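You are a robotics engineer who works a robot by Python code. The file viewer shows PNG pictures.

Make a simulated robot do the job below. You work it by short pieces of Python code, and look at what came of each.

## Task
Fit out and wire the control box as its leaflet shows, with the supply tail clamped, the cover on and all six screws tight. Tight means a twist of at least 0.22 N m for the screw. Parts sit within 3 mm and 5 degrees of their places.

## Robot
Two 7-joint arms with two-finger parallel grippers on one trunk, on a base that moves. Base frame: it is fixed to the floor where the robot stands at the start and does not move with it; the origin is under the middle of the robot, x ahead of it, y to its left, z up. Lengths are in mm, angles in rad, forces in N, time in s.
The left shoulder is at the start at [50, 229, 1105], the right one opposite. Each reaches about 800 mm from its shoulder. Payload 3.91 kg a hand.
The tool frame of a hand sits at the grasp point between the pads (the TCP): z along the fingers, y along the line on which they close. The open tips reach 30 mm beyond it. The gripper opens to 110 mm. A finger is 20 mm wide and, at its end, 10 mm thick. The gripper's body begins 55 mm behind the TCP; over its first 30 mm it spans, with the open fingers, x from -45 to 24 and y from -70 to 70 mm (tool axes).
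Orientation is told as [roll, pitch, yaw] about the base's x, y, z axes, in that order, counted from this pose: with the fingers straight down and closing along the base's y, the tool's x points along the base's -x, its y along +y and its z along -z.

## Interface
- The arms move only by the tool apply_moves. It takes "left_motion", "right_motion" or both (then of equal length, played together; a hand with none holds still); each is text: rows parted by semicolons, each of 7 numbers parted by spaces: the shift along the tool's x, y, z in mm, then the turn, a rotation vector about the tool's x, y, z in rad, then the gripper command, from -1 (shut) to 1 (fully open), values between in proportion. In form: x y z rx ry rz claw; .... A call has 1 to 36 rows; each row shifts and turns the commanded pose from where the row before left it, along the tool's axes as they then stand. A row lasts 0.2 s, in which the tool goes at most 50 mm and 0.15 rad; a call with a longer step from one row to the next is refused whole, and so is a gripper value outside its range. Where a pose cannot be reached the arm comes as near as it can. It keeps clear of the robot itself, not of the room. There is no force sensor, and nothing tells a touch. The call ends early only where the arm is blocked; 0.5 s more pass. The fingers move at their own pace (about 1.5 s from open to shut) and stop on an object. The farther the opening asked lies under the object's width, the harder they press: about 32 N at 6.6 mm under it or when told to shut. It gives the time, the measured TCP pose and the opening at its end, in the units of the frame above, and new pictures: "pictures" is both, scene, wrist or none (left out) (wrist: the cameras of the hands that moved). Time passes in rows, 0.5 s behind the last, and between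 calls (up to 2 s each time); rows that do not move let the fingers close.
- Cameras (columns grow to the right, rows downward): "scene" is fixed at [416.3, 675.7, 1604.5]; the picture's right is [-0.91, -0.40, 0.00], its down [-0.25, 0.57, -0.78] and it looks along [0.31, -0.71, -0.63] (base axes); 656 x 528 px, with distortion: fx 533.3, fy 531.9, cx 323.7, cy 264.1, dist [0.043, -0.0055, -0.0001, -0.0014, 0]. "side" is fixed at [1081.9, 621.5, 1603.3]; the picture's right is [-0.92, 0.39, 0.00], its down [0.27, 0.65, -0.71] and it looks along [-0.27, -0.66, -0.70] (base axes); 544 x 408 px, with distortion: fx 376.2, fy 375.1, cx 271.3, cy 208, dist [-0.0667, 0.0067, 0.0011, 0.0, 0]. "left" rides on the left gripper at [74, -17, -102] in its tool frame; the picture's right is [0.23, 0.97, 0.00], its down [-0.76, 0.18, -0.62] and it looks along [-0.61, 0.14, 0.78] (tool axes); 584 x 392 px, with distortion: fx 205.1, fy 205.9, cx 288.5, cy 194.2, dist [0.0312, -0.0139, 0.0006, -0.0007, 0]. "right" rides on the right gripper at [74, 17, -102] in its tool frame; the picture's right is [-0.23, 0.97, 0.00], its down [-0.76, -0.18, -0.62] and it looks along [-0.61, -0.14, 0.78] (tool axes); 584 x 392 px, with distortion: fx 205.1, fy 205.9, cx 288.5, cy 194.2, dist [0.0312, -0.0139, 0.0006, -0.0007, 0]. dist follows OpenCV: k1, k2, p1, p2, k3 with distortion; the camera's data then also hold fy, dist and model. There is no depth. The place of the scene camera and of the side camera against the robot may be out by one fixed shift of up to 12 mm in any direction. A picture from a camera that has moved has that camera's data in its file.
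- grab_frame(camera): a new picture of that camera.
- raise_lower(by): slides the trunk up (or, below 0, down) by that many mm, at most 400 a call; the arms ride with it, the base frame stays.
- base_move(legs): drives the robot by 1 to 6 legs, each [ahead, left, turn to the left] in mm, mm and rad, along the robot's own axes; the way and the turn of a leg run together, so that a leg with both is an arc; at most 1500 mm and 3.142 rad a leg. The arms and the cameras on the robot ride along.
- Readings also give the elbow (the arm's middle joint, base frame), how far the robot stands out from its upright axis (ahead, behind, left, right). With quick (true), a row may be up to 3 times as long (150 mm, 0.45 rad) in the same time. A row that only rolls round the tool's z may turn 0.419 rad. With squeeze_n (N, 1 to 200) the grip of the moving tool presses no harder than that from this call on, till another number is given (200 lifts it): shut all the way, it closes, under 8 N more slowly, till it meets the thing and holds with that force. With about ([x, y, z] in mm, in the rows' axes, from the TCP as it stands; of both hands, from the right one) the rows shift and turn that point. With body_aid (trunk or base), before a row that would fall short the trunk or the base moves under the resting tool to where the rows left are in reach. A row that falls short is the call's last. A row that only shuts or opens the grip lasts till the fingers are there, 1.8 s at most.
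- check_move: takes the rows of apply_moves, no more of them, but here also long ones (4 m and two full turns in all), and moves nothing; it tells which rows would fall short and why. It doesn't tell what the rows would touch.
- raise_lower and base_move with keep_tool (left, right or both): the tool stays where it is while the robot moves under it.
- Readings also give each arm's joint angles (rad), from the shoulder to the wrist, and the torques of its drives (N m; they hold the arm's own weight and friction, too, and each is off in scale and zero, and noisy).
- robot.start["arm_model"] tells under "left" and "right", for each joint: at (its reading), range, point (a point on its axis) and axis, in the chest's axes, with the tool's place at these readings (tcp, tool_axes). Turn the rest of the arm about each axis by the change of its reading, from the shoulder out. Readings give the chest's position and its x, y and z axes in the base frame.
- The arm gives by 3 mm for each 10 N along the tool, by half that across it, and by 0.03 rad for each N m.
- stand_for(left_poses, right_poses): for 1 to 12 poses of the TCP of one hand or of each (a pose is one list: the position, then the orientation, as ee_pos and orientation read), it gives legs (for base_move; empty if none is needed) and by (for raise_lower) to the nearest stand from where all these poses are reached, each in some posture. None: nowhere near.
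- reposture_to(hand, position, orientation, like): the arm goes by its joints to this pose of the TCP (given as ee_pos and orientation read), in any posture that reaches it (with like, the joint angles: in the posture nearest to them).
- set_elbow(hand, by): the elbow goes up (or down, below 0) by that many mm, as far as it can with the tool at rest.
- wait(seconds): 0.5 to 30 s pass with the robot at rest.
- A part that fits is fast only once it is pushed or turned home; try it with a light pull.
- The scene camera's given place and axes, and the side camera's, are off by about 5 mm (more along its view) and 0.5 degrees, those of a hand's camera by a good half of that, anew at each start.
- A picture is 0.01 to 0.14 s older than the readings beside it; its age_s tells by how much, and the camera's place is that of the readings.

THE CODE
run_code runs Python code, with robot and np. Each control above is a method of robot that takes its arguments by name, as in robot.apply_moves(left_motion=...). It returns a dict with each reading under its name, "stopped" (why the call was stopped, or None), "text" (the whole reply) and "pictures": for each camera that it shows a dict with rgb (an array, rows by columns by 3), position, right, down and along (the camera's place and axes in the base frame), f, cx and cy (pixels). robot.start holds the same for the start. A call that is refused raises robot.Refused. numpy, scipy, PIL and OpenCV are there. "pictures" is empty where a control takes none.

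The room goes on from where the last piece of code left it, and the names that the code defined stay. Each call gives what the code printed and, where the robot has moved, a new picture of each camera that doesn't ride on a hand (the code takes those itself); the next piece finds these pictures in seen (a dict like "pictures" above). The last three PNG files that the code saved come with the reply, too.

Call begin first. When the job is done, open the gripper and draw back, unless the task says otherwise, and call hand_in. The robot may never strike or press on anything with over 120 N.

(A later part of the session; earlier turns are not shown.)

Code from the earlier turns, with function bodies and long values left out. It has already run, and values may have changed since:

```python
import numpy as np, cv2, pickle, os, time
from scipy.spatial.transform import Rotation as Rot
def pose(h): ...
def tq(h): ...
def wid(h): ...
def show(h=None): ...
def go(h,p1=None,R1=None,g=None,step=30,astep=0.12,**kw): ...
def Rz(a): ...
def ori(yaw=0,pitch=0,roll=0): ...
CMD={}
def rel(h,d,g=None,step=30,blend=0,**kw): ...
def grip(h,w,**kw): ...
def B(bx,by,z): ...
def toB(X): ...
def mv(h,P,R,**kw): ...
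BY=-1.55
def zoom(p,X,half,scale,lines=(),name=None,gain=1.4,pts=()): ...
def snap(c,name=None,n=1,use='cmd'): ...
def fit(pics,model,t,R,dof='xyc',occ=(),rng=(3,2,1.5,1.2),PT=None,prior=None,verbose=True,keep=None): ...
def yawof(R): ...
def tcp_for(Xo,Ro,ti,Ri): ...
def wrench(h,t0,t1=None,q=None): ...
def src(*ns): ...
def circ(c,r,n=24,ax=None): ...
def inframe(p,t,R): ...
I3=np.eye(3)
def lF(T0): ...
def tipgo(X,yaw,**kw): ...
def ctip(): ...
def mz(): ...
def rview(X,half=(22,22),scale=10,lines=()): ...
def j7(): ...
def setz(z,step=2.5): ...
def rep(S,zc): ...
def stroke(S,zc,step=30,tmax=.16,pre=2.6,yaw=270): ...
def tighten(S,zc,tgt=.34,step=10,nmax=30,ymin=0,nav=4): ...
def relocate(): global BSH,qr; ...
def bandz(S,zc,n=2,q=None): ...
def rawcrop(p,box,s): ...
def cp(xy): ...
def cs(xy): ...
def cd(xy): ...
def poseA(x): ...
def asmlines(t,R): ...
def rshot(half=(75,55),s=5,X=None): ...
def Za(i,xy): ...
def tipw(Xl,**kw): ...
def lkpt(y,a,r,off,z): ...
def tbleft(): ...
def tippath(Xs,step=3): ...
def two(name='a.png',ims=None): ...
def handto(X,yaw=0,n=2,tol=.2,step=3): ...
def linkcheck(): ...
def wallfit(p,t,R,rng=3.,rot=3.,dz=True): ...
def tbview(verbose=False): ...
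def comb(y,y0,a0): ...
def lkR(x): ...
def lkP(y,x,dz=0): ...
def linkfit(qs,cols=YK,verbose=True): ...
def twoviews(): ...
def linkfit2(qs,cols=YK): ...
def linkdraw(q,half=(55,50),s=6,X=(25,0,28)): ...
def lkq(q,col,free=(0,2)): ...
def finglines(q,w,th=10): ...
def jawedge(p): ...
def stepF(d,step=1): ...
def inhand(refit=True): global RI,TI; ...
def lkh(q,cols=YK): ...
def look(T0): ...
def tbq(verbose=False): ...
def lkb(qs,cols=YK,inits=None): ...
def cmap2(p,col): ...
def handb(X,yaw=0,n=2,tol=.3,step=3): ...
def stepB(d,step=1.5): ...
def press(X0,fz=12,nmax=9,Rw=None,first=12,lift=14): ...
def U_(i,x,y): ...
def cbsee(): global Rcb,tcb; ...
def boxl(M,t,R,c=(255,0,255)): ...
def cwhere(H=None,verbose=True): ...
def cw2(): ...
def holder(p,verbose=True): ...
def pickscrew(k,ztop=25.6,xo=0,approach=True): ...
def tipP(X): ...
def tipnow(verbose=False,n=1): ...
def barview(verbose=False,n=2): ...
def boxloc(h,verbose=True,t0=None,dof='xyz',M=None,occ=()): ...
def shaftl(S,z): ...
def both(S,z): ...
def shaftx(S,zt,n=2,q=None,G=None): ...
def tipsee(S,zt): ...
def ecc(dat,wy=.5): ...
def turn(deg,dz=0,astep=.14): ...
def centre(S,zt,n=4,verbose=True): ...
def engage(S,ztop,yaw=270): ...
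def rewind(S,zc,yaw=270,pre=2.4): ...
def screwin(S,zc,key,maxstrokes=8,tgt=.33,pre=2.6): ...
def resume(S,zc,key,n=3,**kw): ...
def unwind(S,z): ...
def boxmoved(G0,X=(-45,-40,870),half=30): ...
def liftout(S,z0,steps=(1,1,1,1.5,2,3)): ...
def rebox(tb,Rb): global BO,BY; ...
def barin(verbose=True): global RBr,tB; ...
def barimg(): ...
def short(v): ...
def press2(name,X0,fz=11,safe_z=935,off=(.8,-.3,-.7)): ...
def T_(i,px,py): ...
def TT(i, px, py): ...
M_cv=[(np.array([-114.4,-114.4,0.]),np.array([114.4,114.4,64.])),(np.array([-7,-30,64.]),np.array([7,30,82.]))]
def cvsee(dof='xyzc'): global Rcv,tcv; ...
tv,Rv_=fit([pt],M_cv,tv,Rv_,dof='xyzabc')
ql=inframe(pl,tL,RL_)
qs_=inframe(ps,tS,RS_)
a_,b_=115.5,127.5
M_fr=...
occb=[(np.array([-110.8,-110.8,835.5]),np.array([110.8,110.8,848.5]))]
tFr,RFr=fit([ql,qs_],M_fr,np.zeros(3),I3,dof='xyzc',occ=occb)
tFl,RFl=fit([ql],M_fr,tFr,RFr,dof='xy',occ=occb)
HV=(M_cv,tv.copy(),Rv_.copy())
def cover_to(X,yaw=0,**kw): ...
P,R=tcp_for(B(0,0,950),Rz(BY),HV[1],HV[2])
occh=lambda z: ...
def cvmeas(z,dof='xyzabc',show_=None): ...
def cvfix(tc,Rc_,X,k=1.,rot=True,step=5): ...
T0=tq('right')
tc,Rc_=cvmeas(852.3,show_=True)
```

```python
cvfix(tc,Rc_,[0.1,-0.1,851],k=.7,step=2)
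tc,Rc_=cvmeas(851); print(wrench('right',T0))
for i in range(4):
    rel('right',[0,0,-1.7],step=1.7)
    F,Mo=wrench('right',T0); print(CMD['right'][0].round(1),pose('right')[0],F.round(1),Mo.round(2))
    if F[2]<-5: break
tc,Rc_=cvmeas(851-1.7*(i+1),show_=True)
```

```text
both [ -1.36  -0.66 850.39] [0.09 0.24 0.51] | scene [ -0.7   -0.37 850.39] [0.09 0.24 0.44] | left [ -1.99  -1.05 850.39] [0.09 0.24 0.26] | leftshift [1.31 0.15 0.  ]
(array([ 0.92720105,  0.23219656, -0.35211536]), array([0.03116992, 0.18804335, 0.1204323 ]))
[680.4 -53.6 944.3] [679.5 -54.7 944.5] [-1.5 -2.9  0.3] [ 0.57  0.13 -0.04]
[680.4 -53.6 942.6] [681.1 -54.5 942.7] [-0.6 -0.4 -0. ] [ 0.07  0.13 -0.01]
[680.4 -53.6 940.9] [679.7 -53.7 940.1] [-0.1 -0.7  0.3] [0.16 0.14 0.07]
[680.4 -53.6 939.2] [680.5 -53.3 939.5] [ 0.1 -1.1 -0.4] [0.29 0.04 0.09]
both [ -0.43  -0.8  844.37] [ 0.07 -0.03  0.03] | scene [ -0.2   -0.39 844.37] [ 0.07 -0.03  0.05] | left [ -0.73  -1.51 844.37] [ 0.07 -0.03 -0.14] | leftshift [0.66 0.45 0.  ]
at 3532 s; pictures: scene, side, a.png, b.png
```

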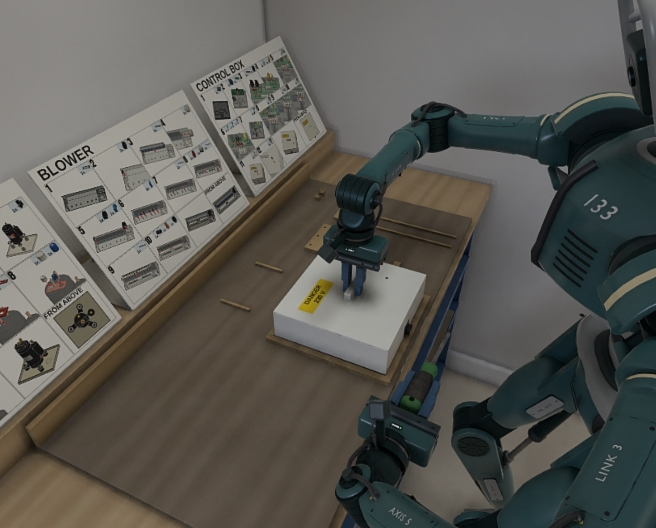

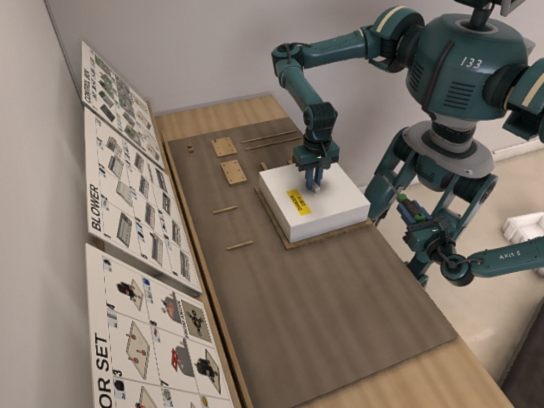

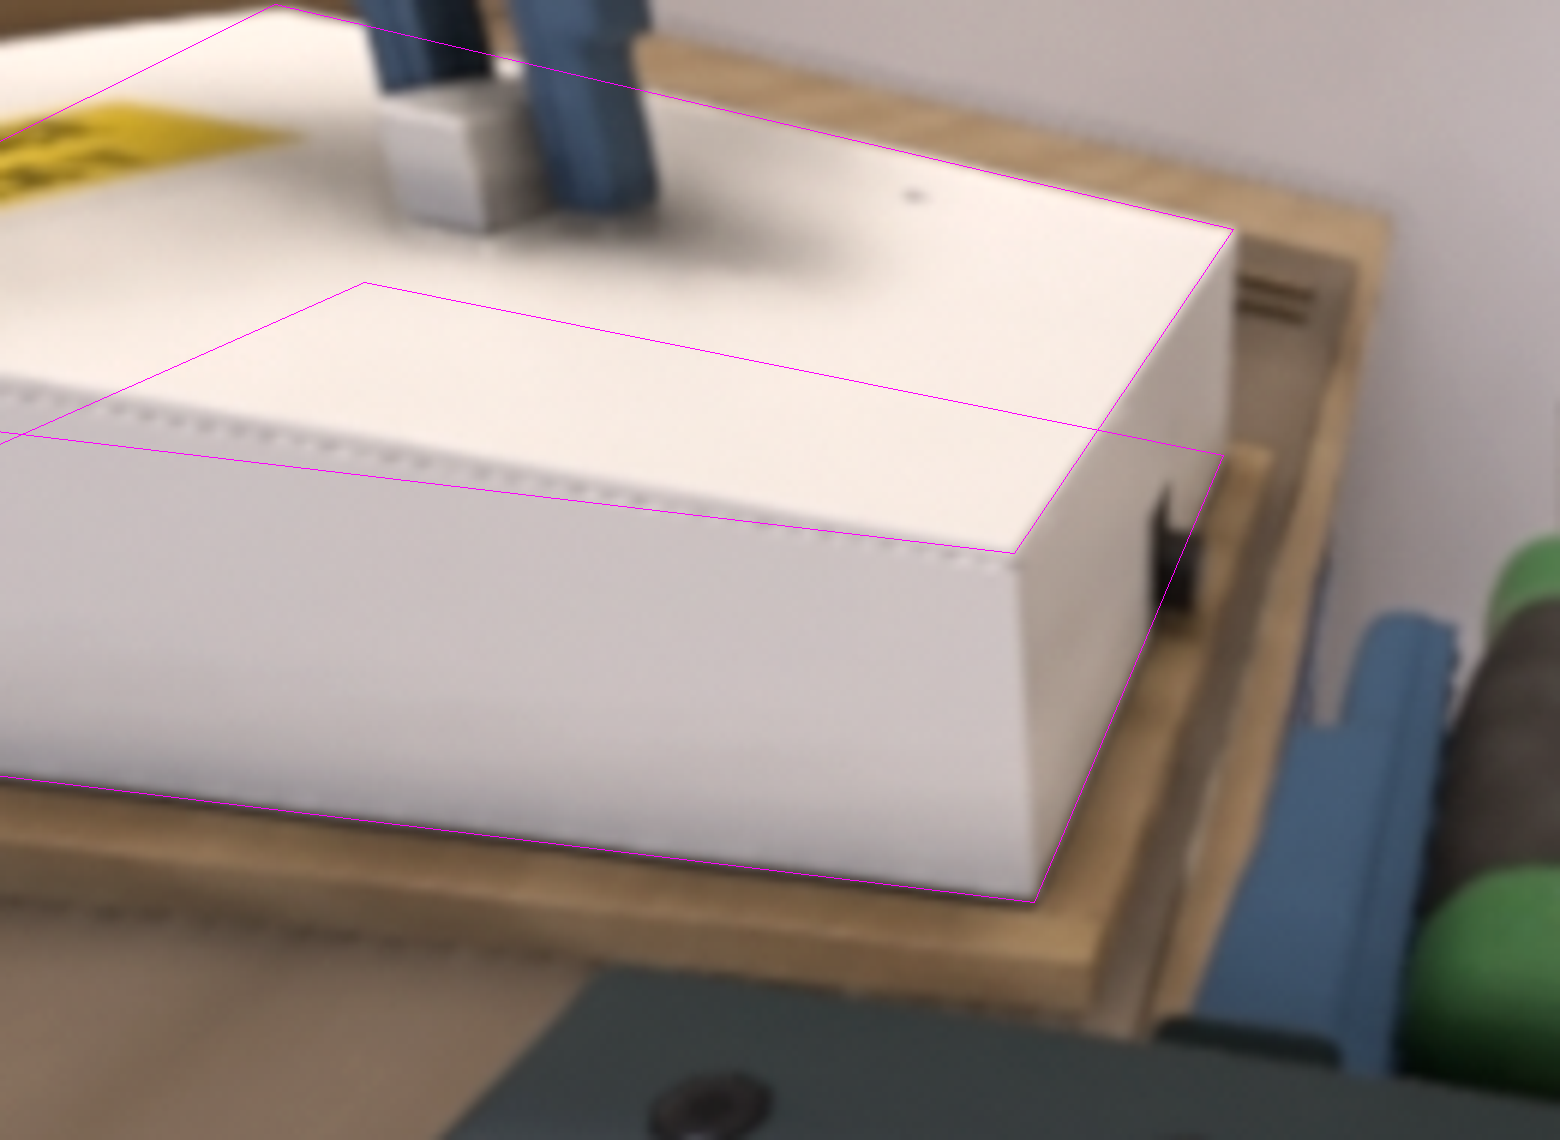

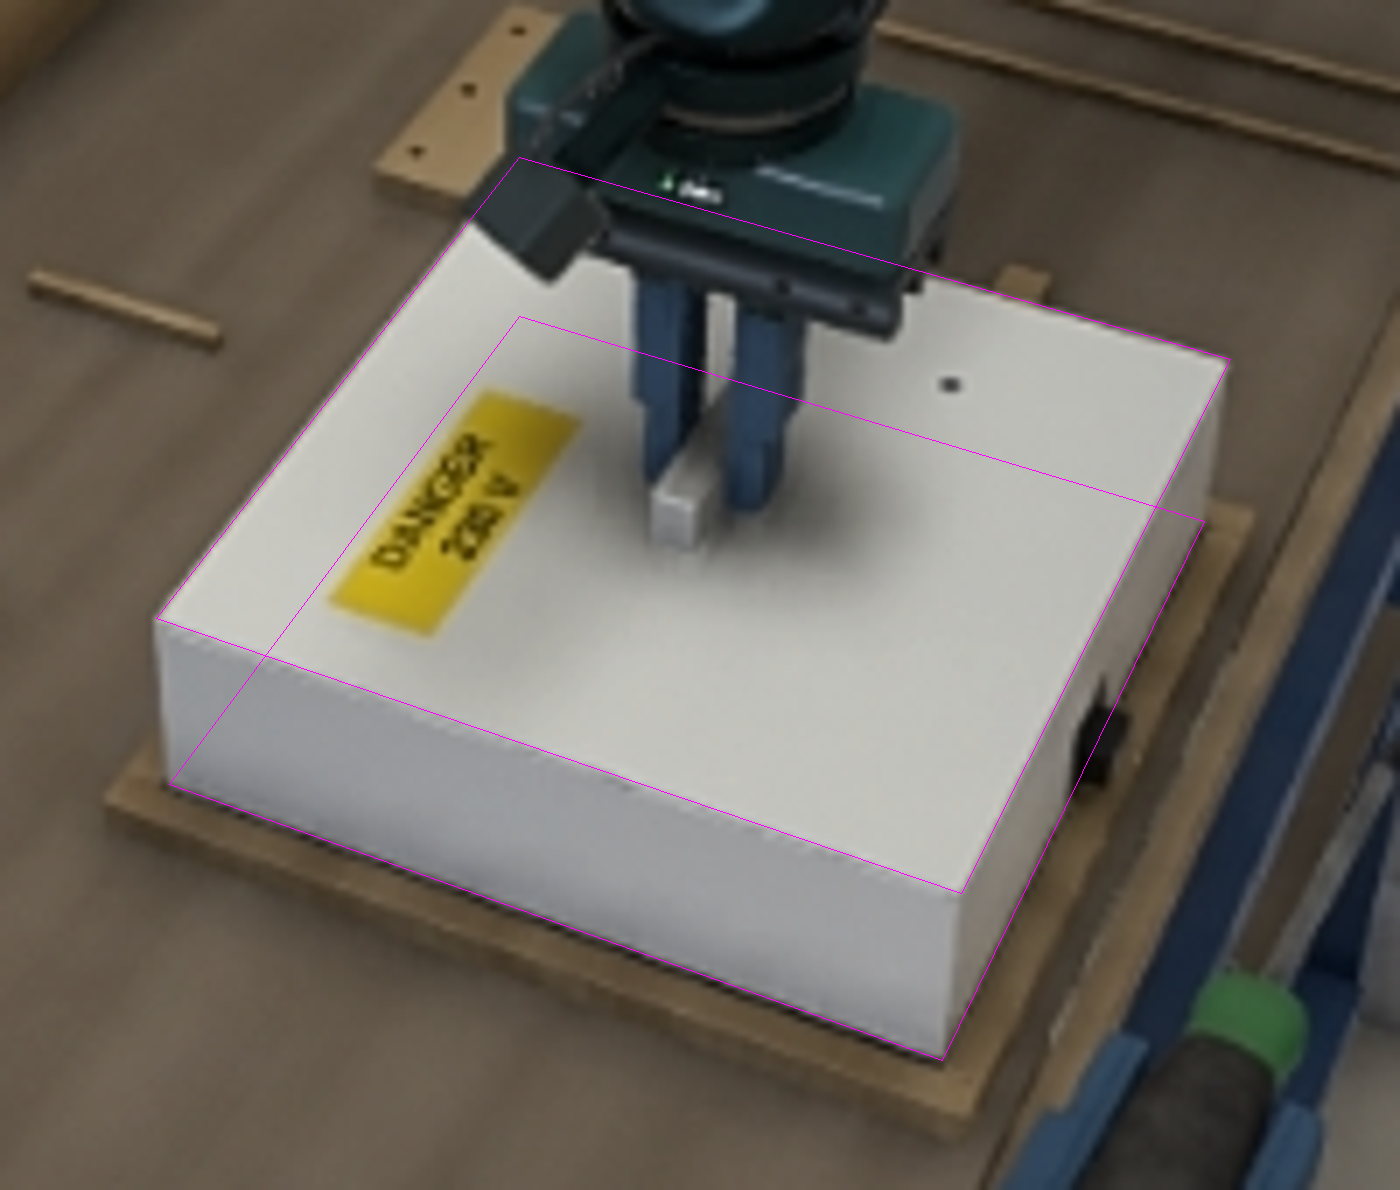

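```python
rel('right',[1.2,-0.6,-0.5],step=1.5); F,Mo=wrench('right',T0); print(pose('right')[0],F.round(1),Mo.round(2))
for i in range(7):
    rel('right',[0,0,-1.5],step=1.5)
    F,Mo=wrench('right',T0); print(CMD['right'][0].round(1),pose('right')[0],F.round(1),Mo.round(2))
    if F[2]<-6: break
tc,Rc_=cvmeas(pose('right')[0][2]-95.3,show_=True)
```

```text
[681.5 -54.4 939.1] [-1.  -3.8  0.9] [ 0.66 -0.12  0.11]
[681.6 -54.2 937.2] [680.5 -53.6 937.2] [ 0.3 -2.7 -0.2] [ 0.27 -0.05  0.06]
[681.6 -54.2 935.7] [680.5 -53.6 937. ] [ 0.5 -5.  -2. ] [ 0.69 -0.11  0.09]
[681.6 -54.2 934.2] [680.7 -53.3 935.1] [ 0.4 -5.5 -1.6] [ 0.69 -0.23  0.09]
[681.6 -54.2 932.7] [680.7 -53.2 933.7] [ 0.9 -1.5 -2. ] [ 0.12 -0.06  0.08]
[681.6 -54.2 931.2] [680.3 -53.8 932.8] [-0.  -5.9 -1.9] [ 0.84 -0.38  0.11]
[681.6 -54.2 929.7] [680.  -53.  931.6] [ 1.7 -5.8 -7. ] [ 0.65 -0.26  0.18]
both [  0.3   -1.4  836.36] [-0.23 -0.12  0.02] | scene [  0.66  -1.12 836.36] [-0.23 -0.12  0.04] | left [ -0.15  -1.79 836.36] [-0.23 -0.12 -0.18] | leftshift [ 0.96 -0.25  0.  ]
at 3535 s; pictures: scene, side, a.png, b.png
```

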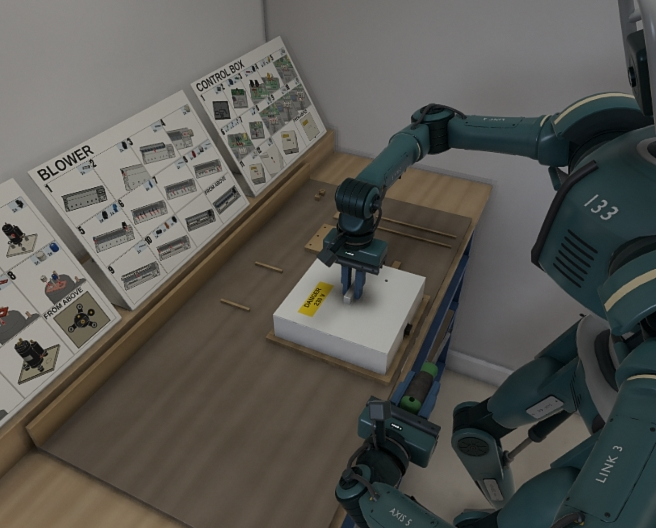

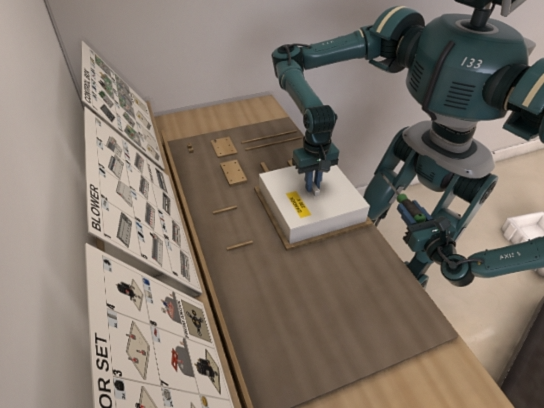

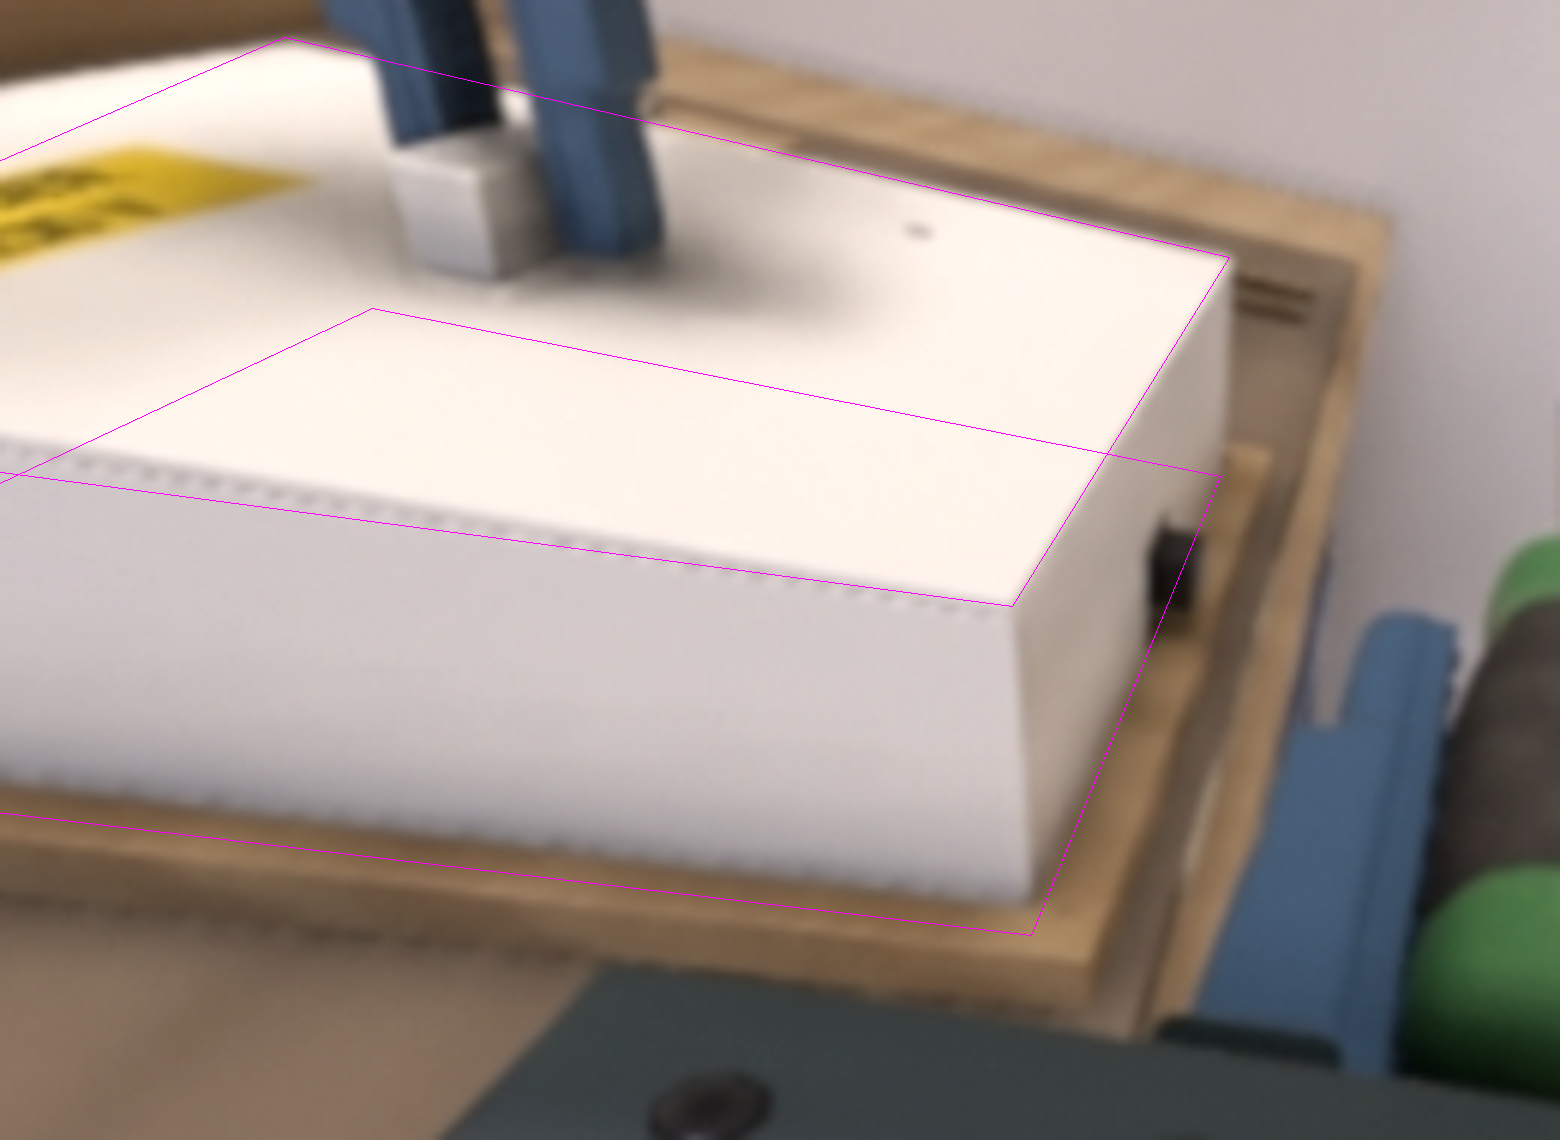

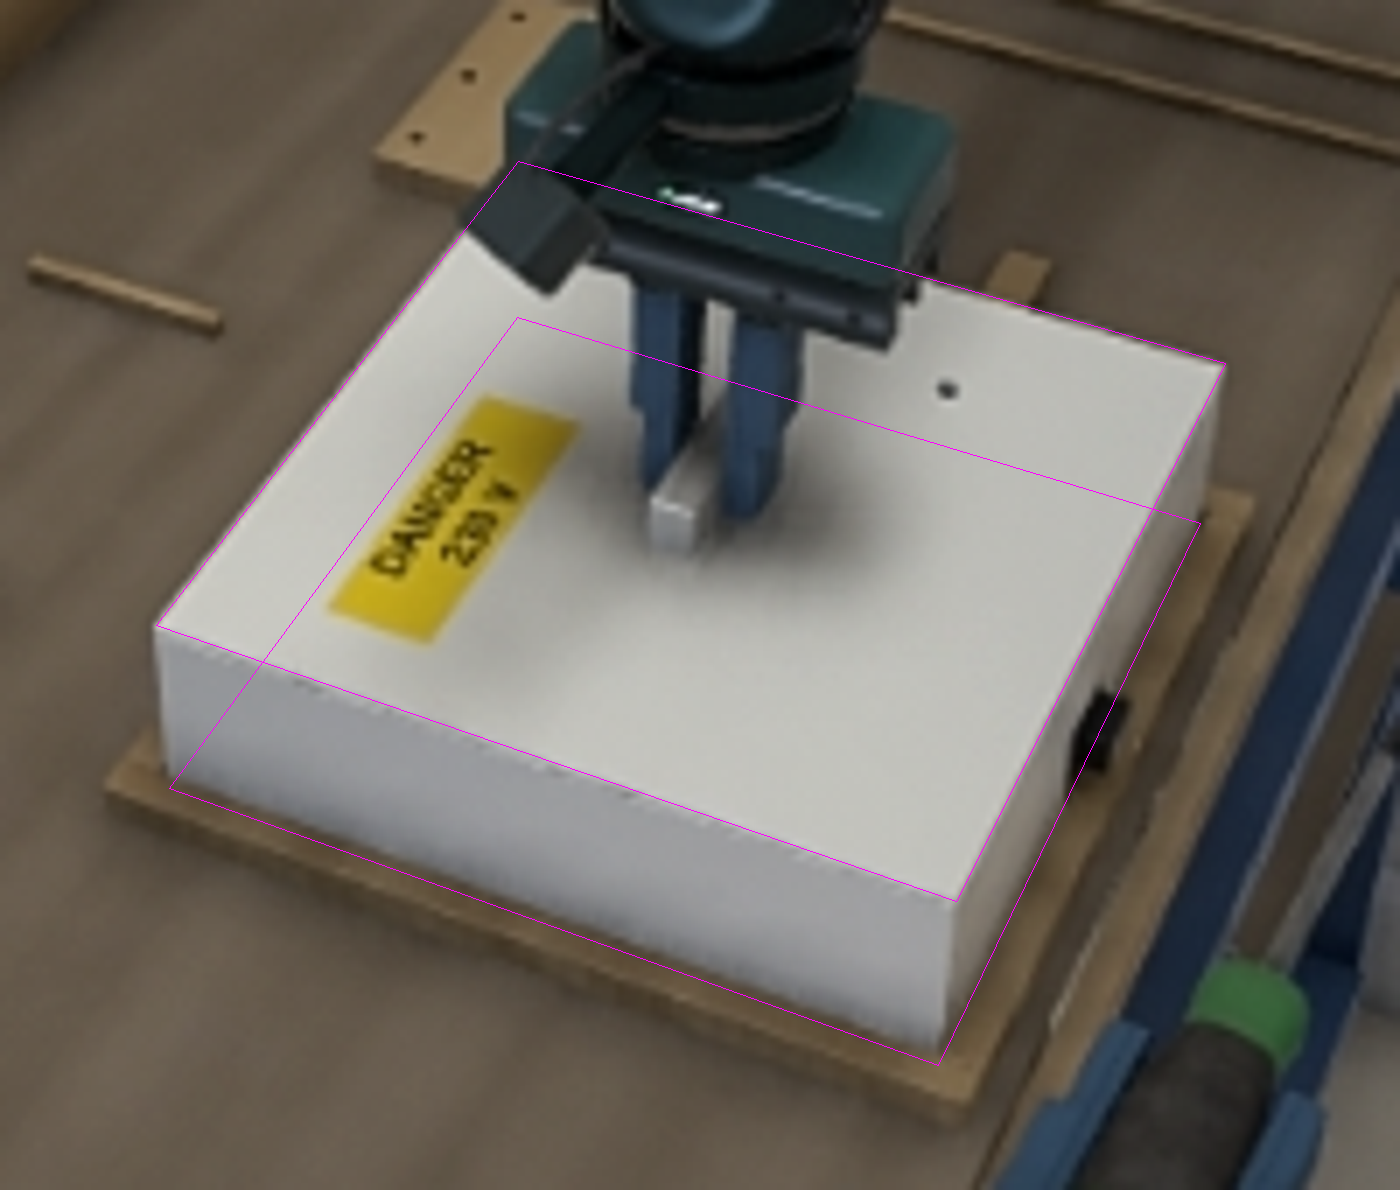

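```python
rel('right',[-0.8,0.7,0],step=1.5); F,Mo=wrench('right',T0); print(pose('right')[0],F.round(1),Mo.round(2))
for i in range(7):
    rel('right',[0,0,-1.2],step=1.2)
    F,Mo=wrench('right',T0); print(CMD['right'][0].round(1),pose('right')[0],F.round(1),Mo.round(2),wid('right'))
    if F[2]<-20: break
tc,Rc_=cvmeas(836.2,show_=True)
```

```text
[680.  -53.  931.6] [-0.1 -4.2 -3.8] [ 0.24 -0.31 -0.03]
[680.8 -53.5 928.5] [680.  -53.  931.6] [ 1.2 -3.4 -8.6] [ 0.37 -0.27  0.15] 13.6
[680.8 -53.5 927.3] [680.  -53.1 931.5] [  1.2  -3.1 -10.9] [ 0.39 -0.29  0.14] 13.6
[680.8 -53.5 926.1] [680.  -53.1 931.5] [  0.7   0.5 -13.1] [-0.02 -0.3   0.04] 13.6
[680.8 -53.5 924.9] [680.  -53.  931.5] [  0.7   0.9 -18.1] [ 0.13 -0.34  0.09] 13.6
[680.8 -53.5 923.7] [680.  -53.  931.5] [  0.2   1.4 -23.6] [ 0.19 -0.64  0.06] 13.6
both [  0.2   -1.3  836.05] [-0.26 -0.04 -0.03] | scene [  0.65  -1.16 836.05] [-0.26 -0.04  0.  ] | left [ -0.15  -1.57 836.05] [-0.26 -0.04 -0.19] | leftshift [1.25 0.85 0.  ]
at 3537 s; pictures: scene, side, a.png, b.png
```

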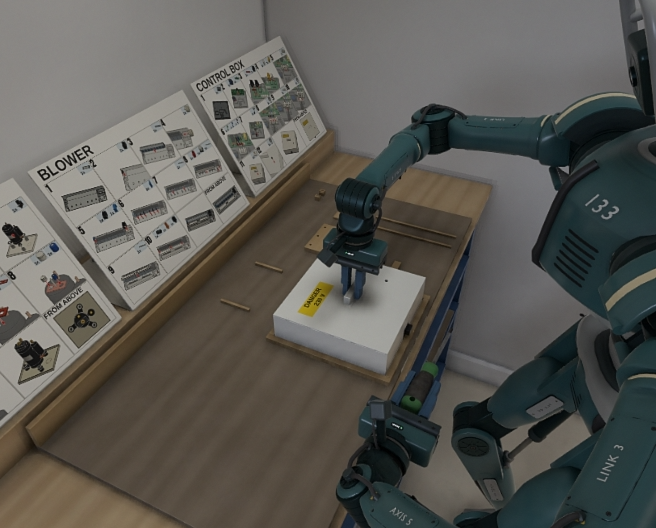

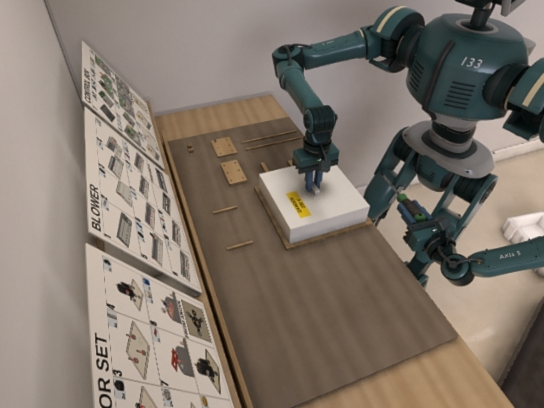

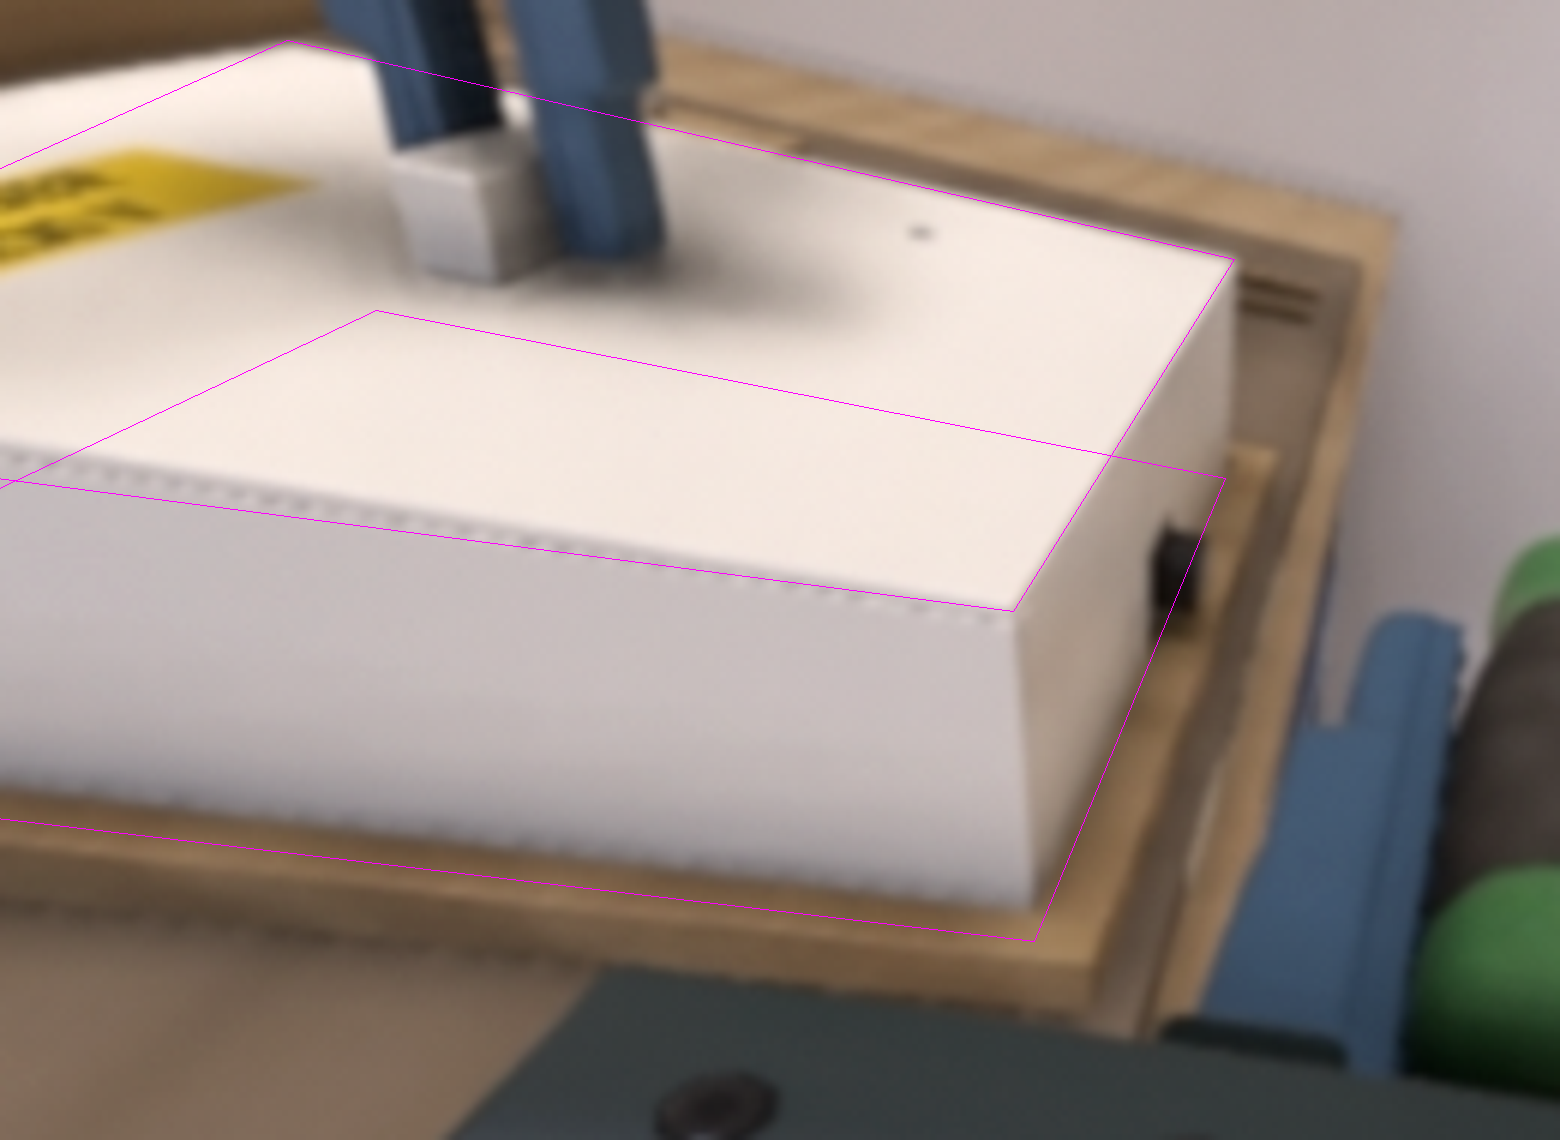

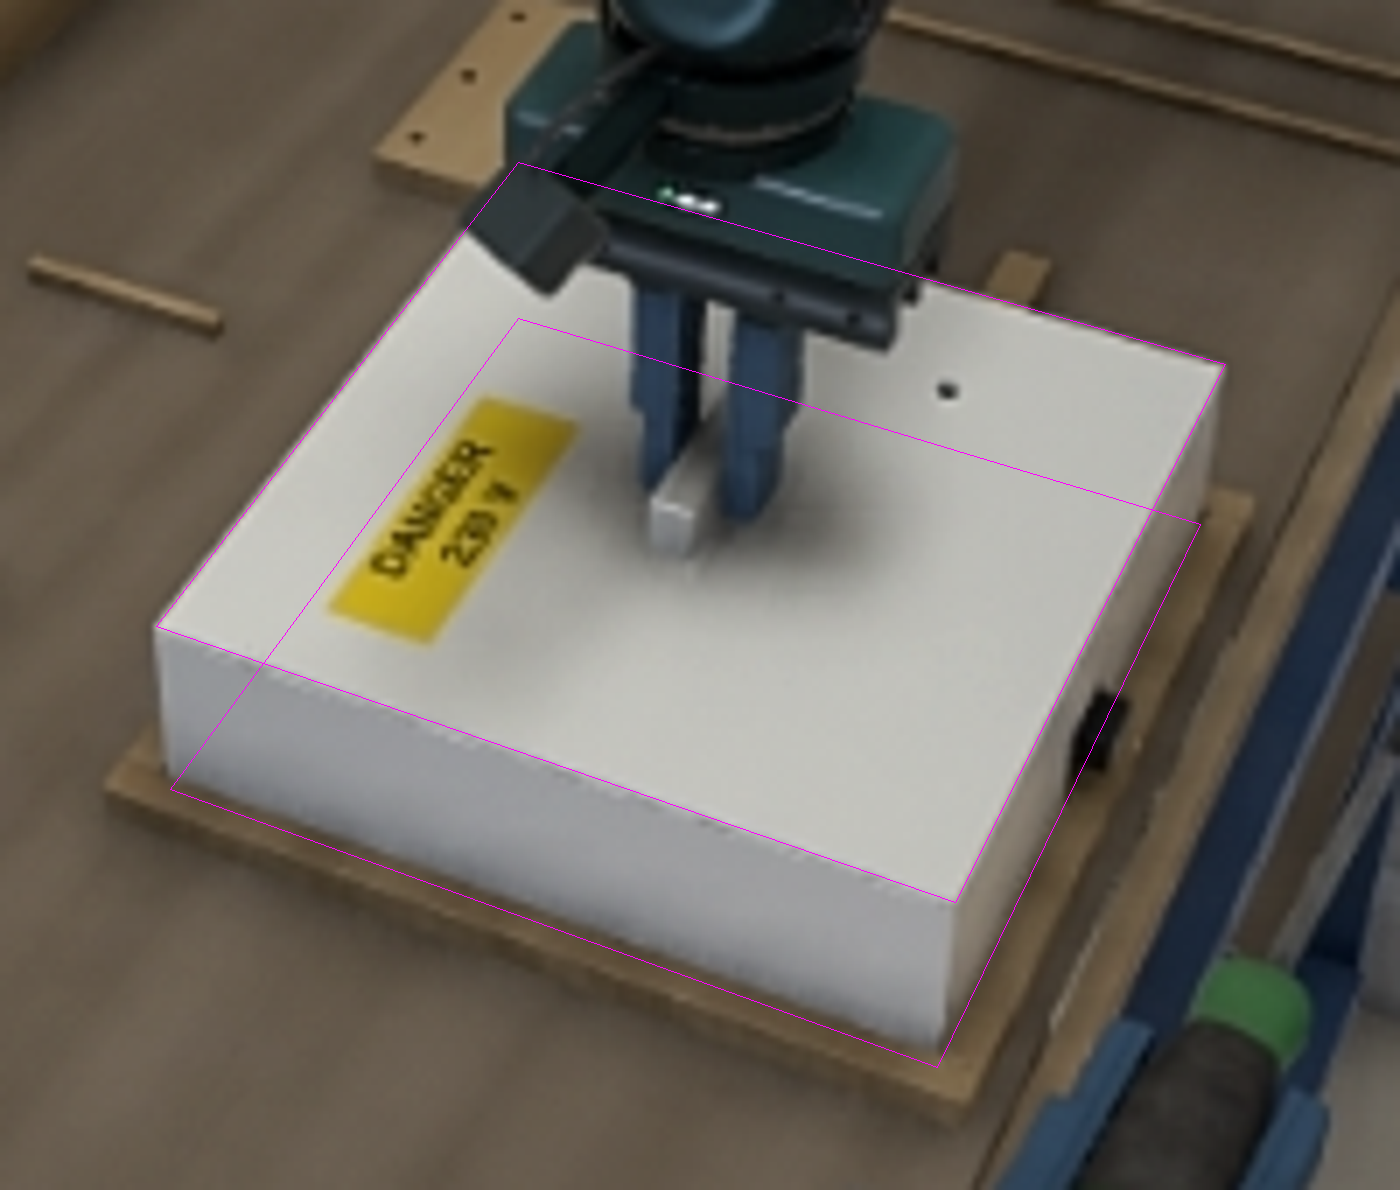

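```python
rel('right',[0,0,5.5],step=2); print(wrench('right',T0)[0].round(1),pose('right')[0])
grip('right',36); rel('right',[0,0,8],step=4); rel('right',[0,0,45],step=12)
tc,Rc_=cvmeas(836.2)
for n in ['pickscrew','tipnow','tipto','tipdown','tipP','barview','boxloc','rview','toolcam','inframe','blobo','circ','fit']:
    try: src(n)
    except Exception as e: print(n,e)
print(M_cv)
```

```text
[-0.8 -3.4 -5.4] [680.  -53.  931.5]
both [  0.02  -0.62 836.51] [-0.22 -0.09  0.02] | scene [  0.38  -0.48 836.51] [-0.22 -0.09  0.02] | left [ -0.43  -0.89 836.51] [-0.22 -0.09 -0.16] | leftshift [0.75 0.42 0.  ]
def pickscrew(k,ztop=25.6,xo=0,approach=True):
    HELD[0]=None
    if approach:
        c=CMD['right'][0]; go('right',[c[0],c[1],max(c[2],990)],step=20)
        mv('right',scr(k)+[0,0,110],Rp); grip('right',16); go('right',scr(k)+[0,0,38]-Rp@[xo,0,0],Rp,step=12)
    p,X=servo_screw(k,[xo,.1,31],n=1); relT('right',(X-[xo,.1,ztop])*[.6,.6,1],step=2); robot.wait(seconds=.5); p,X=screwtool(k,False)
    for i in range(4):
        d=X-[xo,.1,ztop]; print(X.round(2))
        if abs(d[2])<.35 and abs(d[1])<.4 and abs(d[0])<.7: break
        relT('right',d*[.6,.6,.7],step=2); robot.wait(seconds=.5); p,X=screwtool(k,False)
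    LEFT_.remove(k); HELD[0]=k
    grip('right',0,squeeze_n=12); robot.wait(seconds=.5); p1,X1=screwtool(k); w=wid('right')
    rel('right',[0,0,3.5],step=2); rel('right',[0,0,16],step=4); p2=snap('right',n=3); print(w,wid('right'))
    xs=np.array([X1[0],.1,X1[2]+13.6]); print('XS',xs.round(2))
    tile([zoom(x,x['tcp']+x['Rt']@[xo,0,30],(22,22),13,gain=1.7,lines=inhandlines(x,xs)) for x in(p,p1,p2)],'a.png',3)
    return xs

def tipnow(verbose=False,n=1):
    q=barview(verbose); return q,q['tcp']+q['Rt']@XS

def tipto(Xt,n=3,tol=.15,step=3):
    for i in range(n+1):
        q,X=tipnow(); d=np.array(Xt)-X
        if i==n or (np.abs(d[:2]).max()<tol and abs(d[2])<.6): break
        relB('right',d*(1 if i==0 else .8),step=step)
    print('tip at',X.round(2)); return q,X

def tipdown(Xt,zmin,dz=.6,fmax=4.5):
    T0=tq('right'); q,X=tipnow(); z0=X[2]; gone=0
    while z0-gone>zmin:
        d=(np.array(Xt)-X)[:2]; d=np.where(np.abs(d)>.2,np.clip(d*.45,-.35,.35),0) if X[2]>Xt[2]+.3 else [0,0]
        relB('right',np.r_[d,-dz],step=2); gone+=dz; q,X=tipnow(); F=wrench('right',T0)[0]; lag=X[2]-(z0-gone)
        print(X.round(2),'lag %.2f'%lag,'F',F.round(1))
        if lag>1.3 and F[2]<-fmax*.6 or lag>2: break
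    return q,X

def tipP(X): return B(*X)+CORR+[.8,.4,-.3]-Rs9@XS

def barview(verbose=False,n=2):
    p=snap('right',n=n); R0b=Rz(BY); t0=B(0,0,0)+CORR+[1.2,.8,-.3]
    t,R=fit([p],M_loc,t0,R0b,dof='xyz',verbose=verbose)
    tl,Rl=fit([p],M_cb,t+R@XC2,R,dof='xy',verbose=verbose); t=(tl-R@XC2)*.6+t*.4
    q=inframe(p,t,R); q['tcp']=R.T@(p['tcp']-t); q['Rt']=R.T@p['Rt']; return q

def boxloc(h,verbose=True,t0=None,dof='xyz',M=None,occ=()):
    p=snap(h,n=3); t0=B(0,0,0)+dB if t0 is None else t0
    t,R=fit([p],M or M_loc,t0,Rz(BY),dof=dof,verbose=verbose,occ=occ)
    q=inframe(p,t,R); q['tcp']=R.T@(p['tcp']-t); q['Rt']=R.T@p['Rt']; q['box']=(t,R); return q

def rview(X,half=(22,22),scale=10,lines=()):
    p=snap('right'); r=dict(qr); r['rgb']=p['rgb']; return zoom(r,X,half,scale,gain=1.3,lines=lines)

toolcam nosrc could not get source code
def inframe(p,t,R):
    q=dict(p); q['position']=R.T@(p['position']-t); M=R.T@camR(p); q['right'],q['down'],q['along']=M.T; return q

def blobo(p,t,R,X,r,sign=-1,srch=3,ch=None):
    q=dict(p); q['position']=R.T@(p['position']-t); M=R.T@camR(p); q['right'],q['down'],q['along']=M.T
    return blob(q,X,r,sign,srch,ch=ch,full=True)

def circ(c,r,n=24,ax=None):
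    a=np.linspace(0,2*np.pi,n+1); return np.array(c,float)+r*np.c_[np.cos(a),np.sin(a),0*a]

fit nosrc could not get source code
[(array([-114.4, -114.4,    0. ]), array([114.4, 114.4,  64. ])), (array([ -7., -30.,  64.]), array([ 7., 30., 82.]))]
at 3541 s; pictures: scene, side
```

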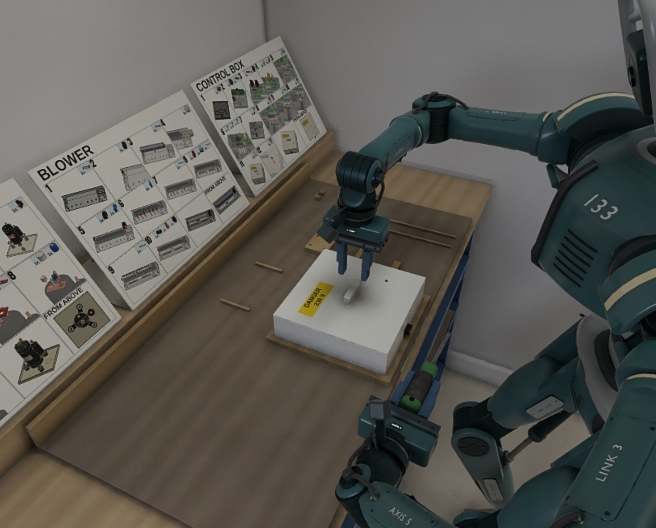

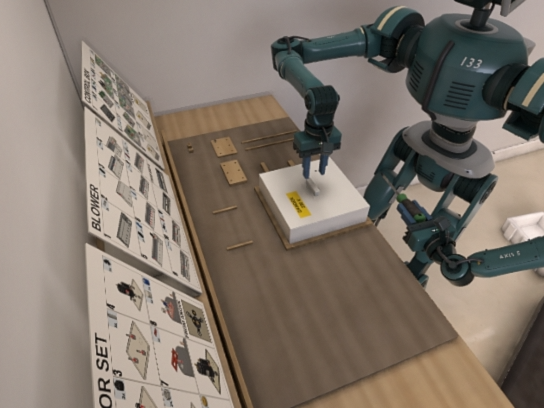

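```python
Rw=Rz(BY)@ori(-90)
P=B(-45,-69.7,0)+[2.0,-1.3,0]-Rw@np.array([74,17,0.]); P[2]=985
go('right',P,Rw,step=20); grip('right',16); go('right',[P[0],P[1],905],Rw,step=12)
M_cvb=[(a+[0,0,836.3],b+[0,0,836.3]) for a,b in M_cv]
p=snap('right',n=4); print(p['position'],toB(p['position']))
t,R=fit([p],M_cvb,B(0,0,0)+[2,-1.3,0],Rz(BY),dof='xyzc',verbose=True); print(t,toB(t))
q=inframe(p,t,R); print(q['position'])
show(p,'c.png') if False else None
from PIL import Image
Image.fromarray(p['rgb'].astype(np.uint8)).resize((1168,784),Image.BICUBIC).save('a.png')
zoom(q,(-45,-69.7,900.3),(12,12),30,lines=[circ((-45,-69.7,900.3),2.2)],name='b.png',gain=1.0)
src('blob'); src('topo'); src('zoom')
```

```text
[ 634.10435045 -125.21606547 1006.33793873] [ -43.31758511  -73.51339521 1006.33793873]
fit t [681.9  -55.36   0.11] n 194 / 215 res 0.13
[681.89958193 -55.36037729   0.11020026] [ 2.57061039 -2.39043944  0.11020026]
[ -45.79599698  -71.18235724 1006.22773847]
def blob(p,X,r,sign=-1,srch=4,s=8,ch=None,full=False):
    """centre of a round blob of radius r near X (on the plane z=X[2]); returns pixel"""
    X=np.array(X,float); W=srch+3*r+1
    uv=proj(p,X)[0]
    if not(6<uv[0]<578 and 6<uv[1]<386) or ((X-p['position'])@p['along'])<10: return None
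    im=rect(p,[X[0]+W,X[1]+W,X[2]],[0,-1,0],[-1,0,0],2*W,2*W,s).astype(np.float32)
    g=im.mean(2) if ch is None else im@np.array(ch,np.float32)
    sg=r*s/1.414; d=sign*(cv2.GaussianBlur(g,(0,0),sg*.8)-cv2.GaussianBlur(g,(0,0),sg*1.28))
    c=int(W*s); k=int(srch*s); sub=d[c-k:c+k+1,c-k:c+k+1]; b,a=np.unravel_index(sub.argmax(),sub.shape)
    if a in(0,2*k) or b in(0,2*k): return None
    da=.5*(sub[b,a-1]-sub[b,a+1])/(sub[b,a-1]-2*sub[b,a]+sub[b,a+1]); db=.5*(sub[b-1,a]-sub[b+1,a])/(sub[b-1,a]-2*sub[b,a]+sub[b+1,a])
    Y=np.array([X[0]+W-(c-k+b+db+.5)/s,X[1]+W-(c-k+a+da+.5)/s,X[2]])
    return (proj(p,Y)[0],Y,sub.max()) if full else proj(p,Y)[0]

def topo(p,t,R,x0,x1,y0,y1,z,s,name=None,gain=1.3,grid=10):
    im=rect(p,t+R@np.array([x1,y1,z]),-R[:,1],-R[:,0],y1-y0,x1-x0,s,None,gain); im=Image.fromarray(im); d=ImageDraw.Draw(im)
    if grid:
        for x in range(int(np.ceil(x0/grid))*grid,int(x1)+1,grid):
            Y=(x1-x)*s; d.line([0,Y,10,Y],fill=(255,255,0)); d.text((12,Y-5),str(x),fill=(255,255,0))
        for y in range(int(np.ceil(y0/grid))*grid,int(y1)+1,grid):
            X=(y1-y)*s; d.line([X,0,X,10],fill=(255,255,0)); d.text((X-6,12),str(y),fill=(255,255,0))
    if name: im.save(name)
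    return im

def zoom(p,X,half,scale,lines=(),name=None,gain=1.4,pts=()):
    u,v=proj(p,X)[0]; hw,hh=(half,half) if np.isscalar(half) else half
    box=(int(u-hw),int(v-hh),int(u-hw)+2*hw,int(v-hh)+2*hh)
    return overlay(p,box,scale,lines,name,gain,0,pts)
at 3546 s; pictures: scene, side, a.png, b.png
```

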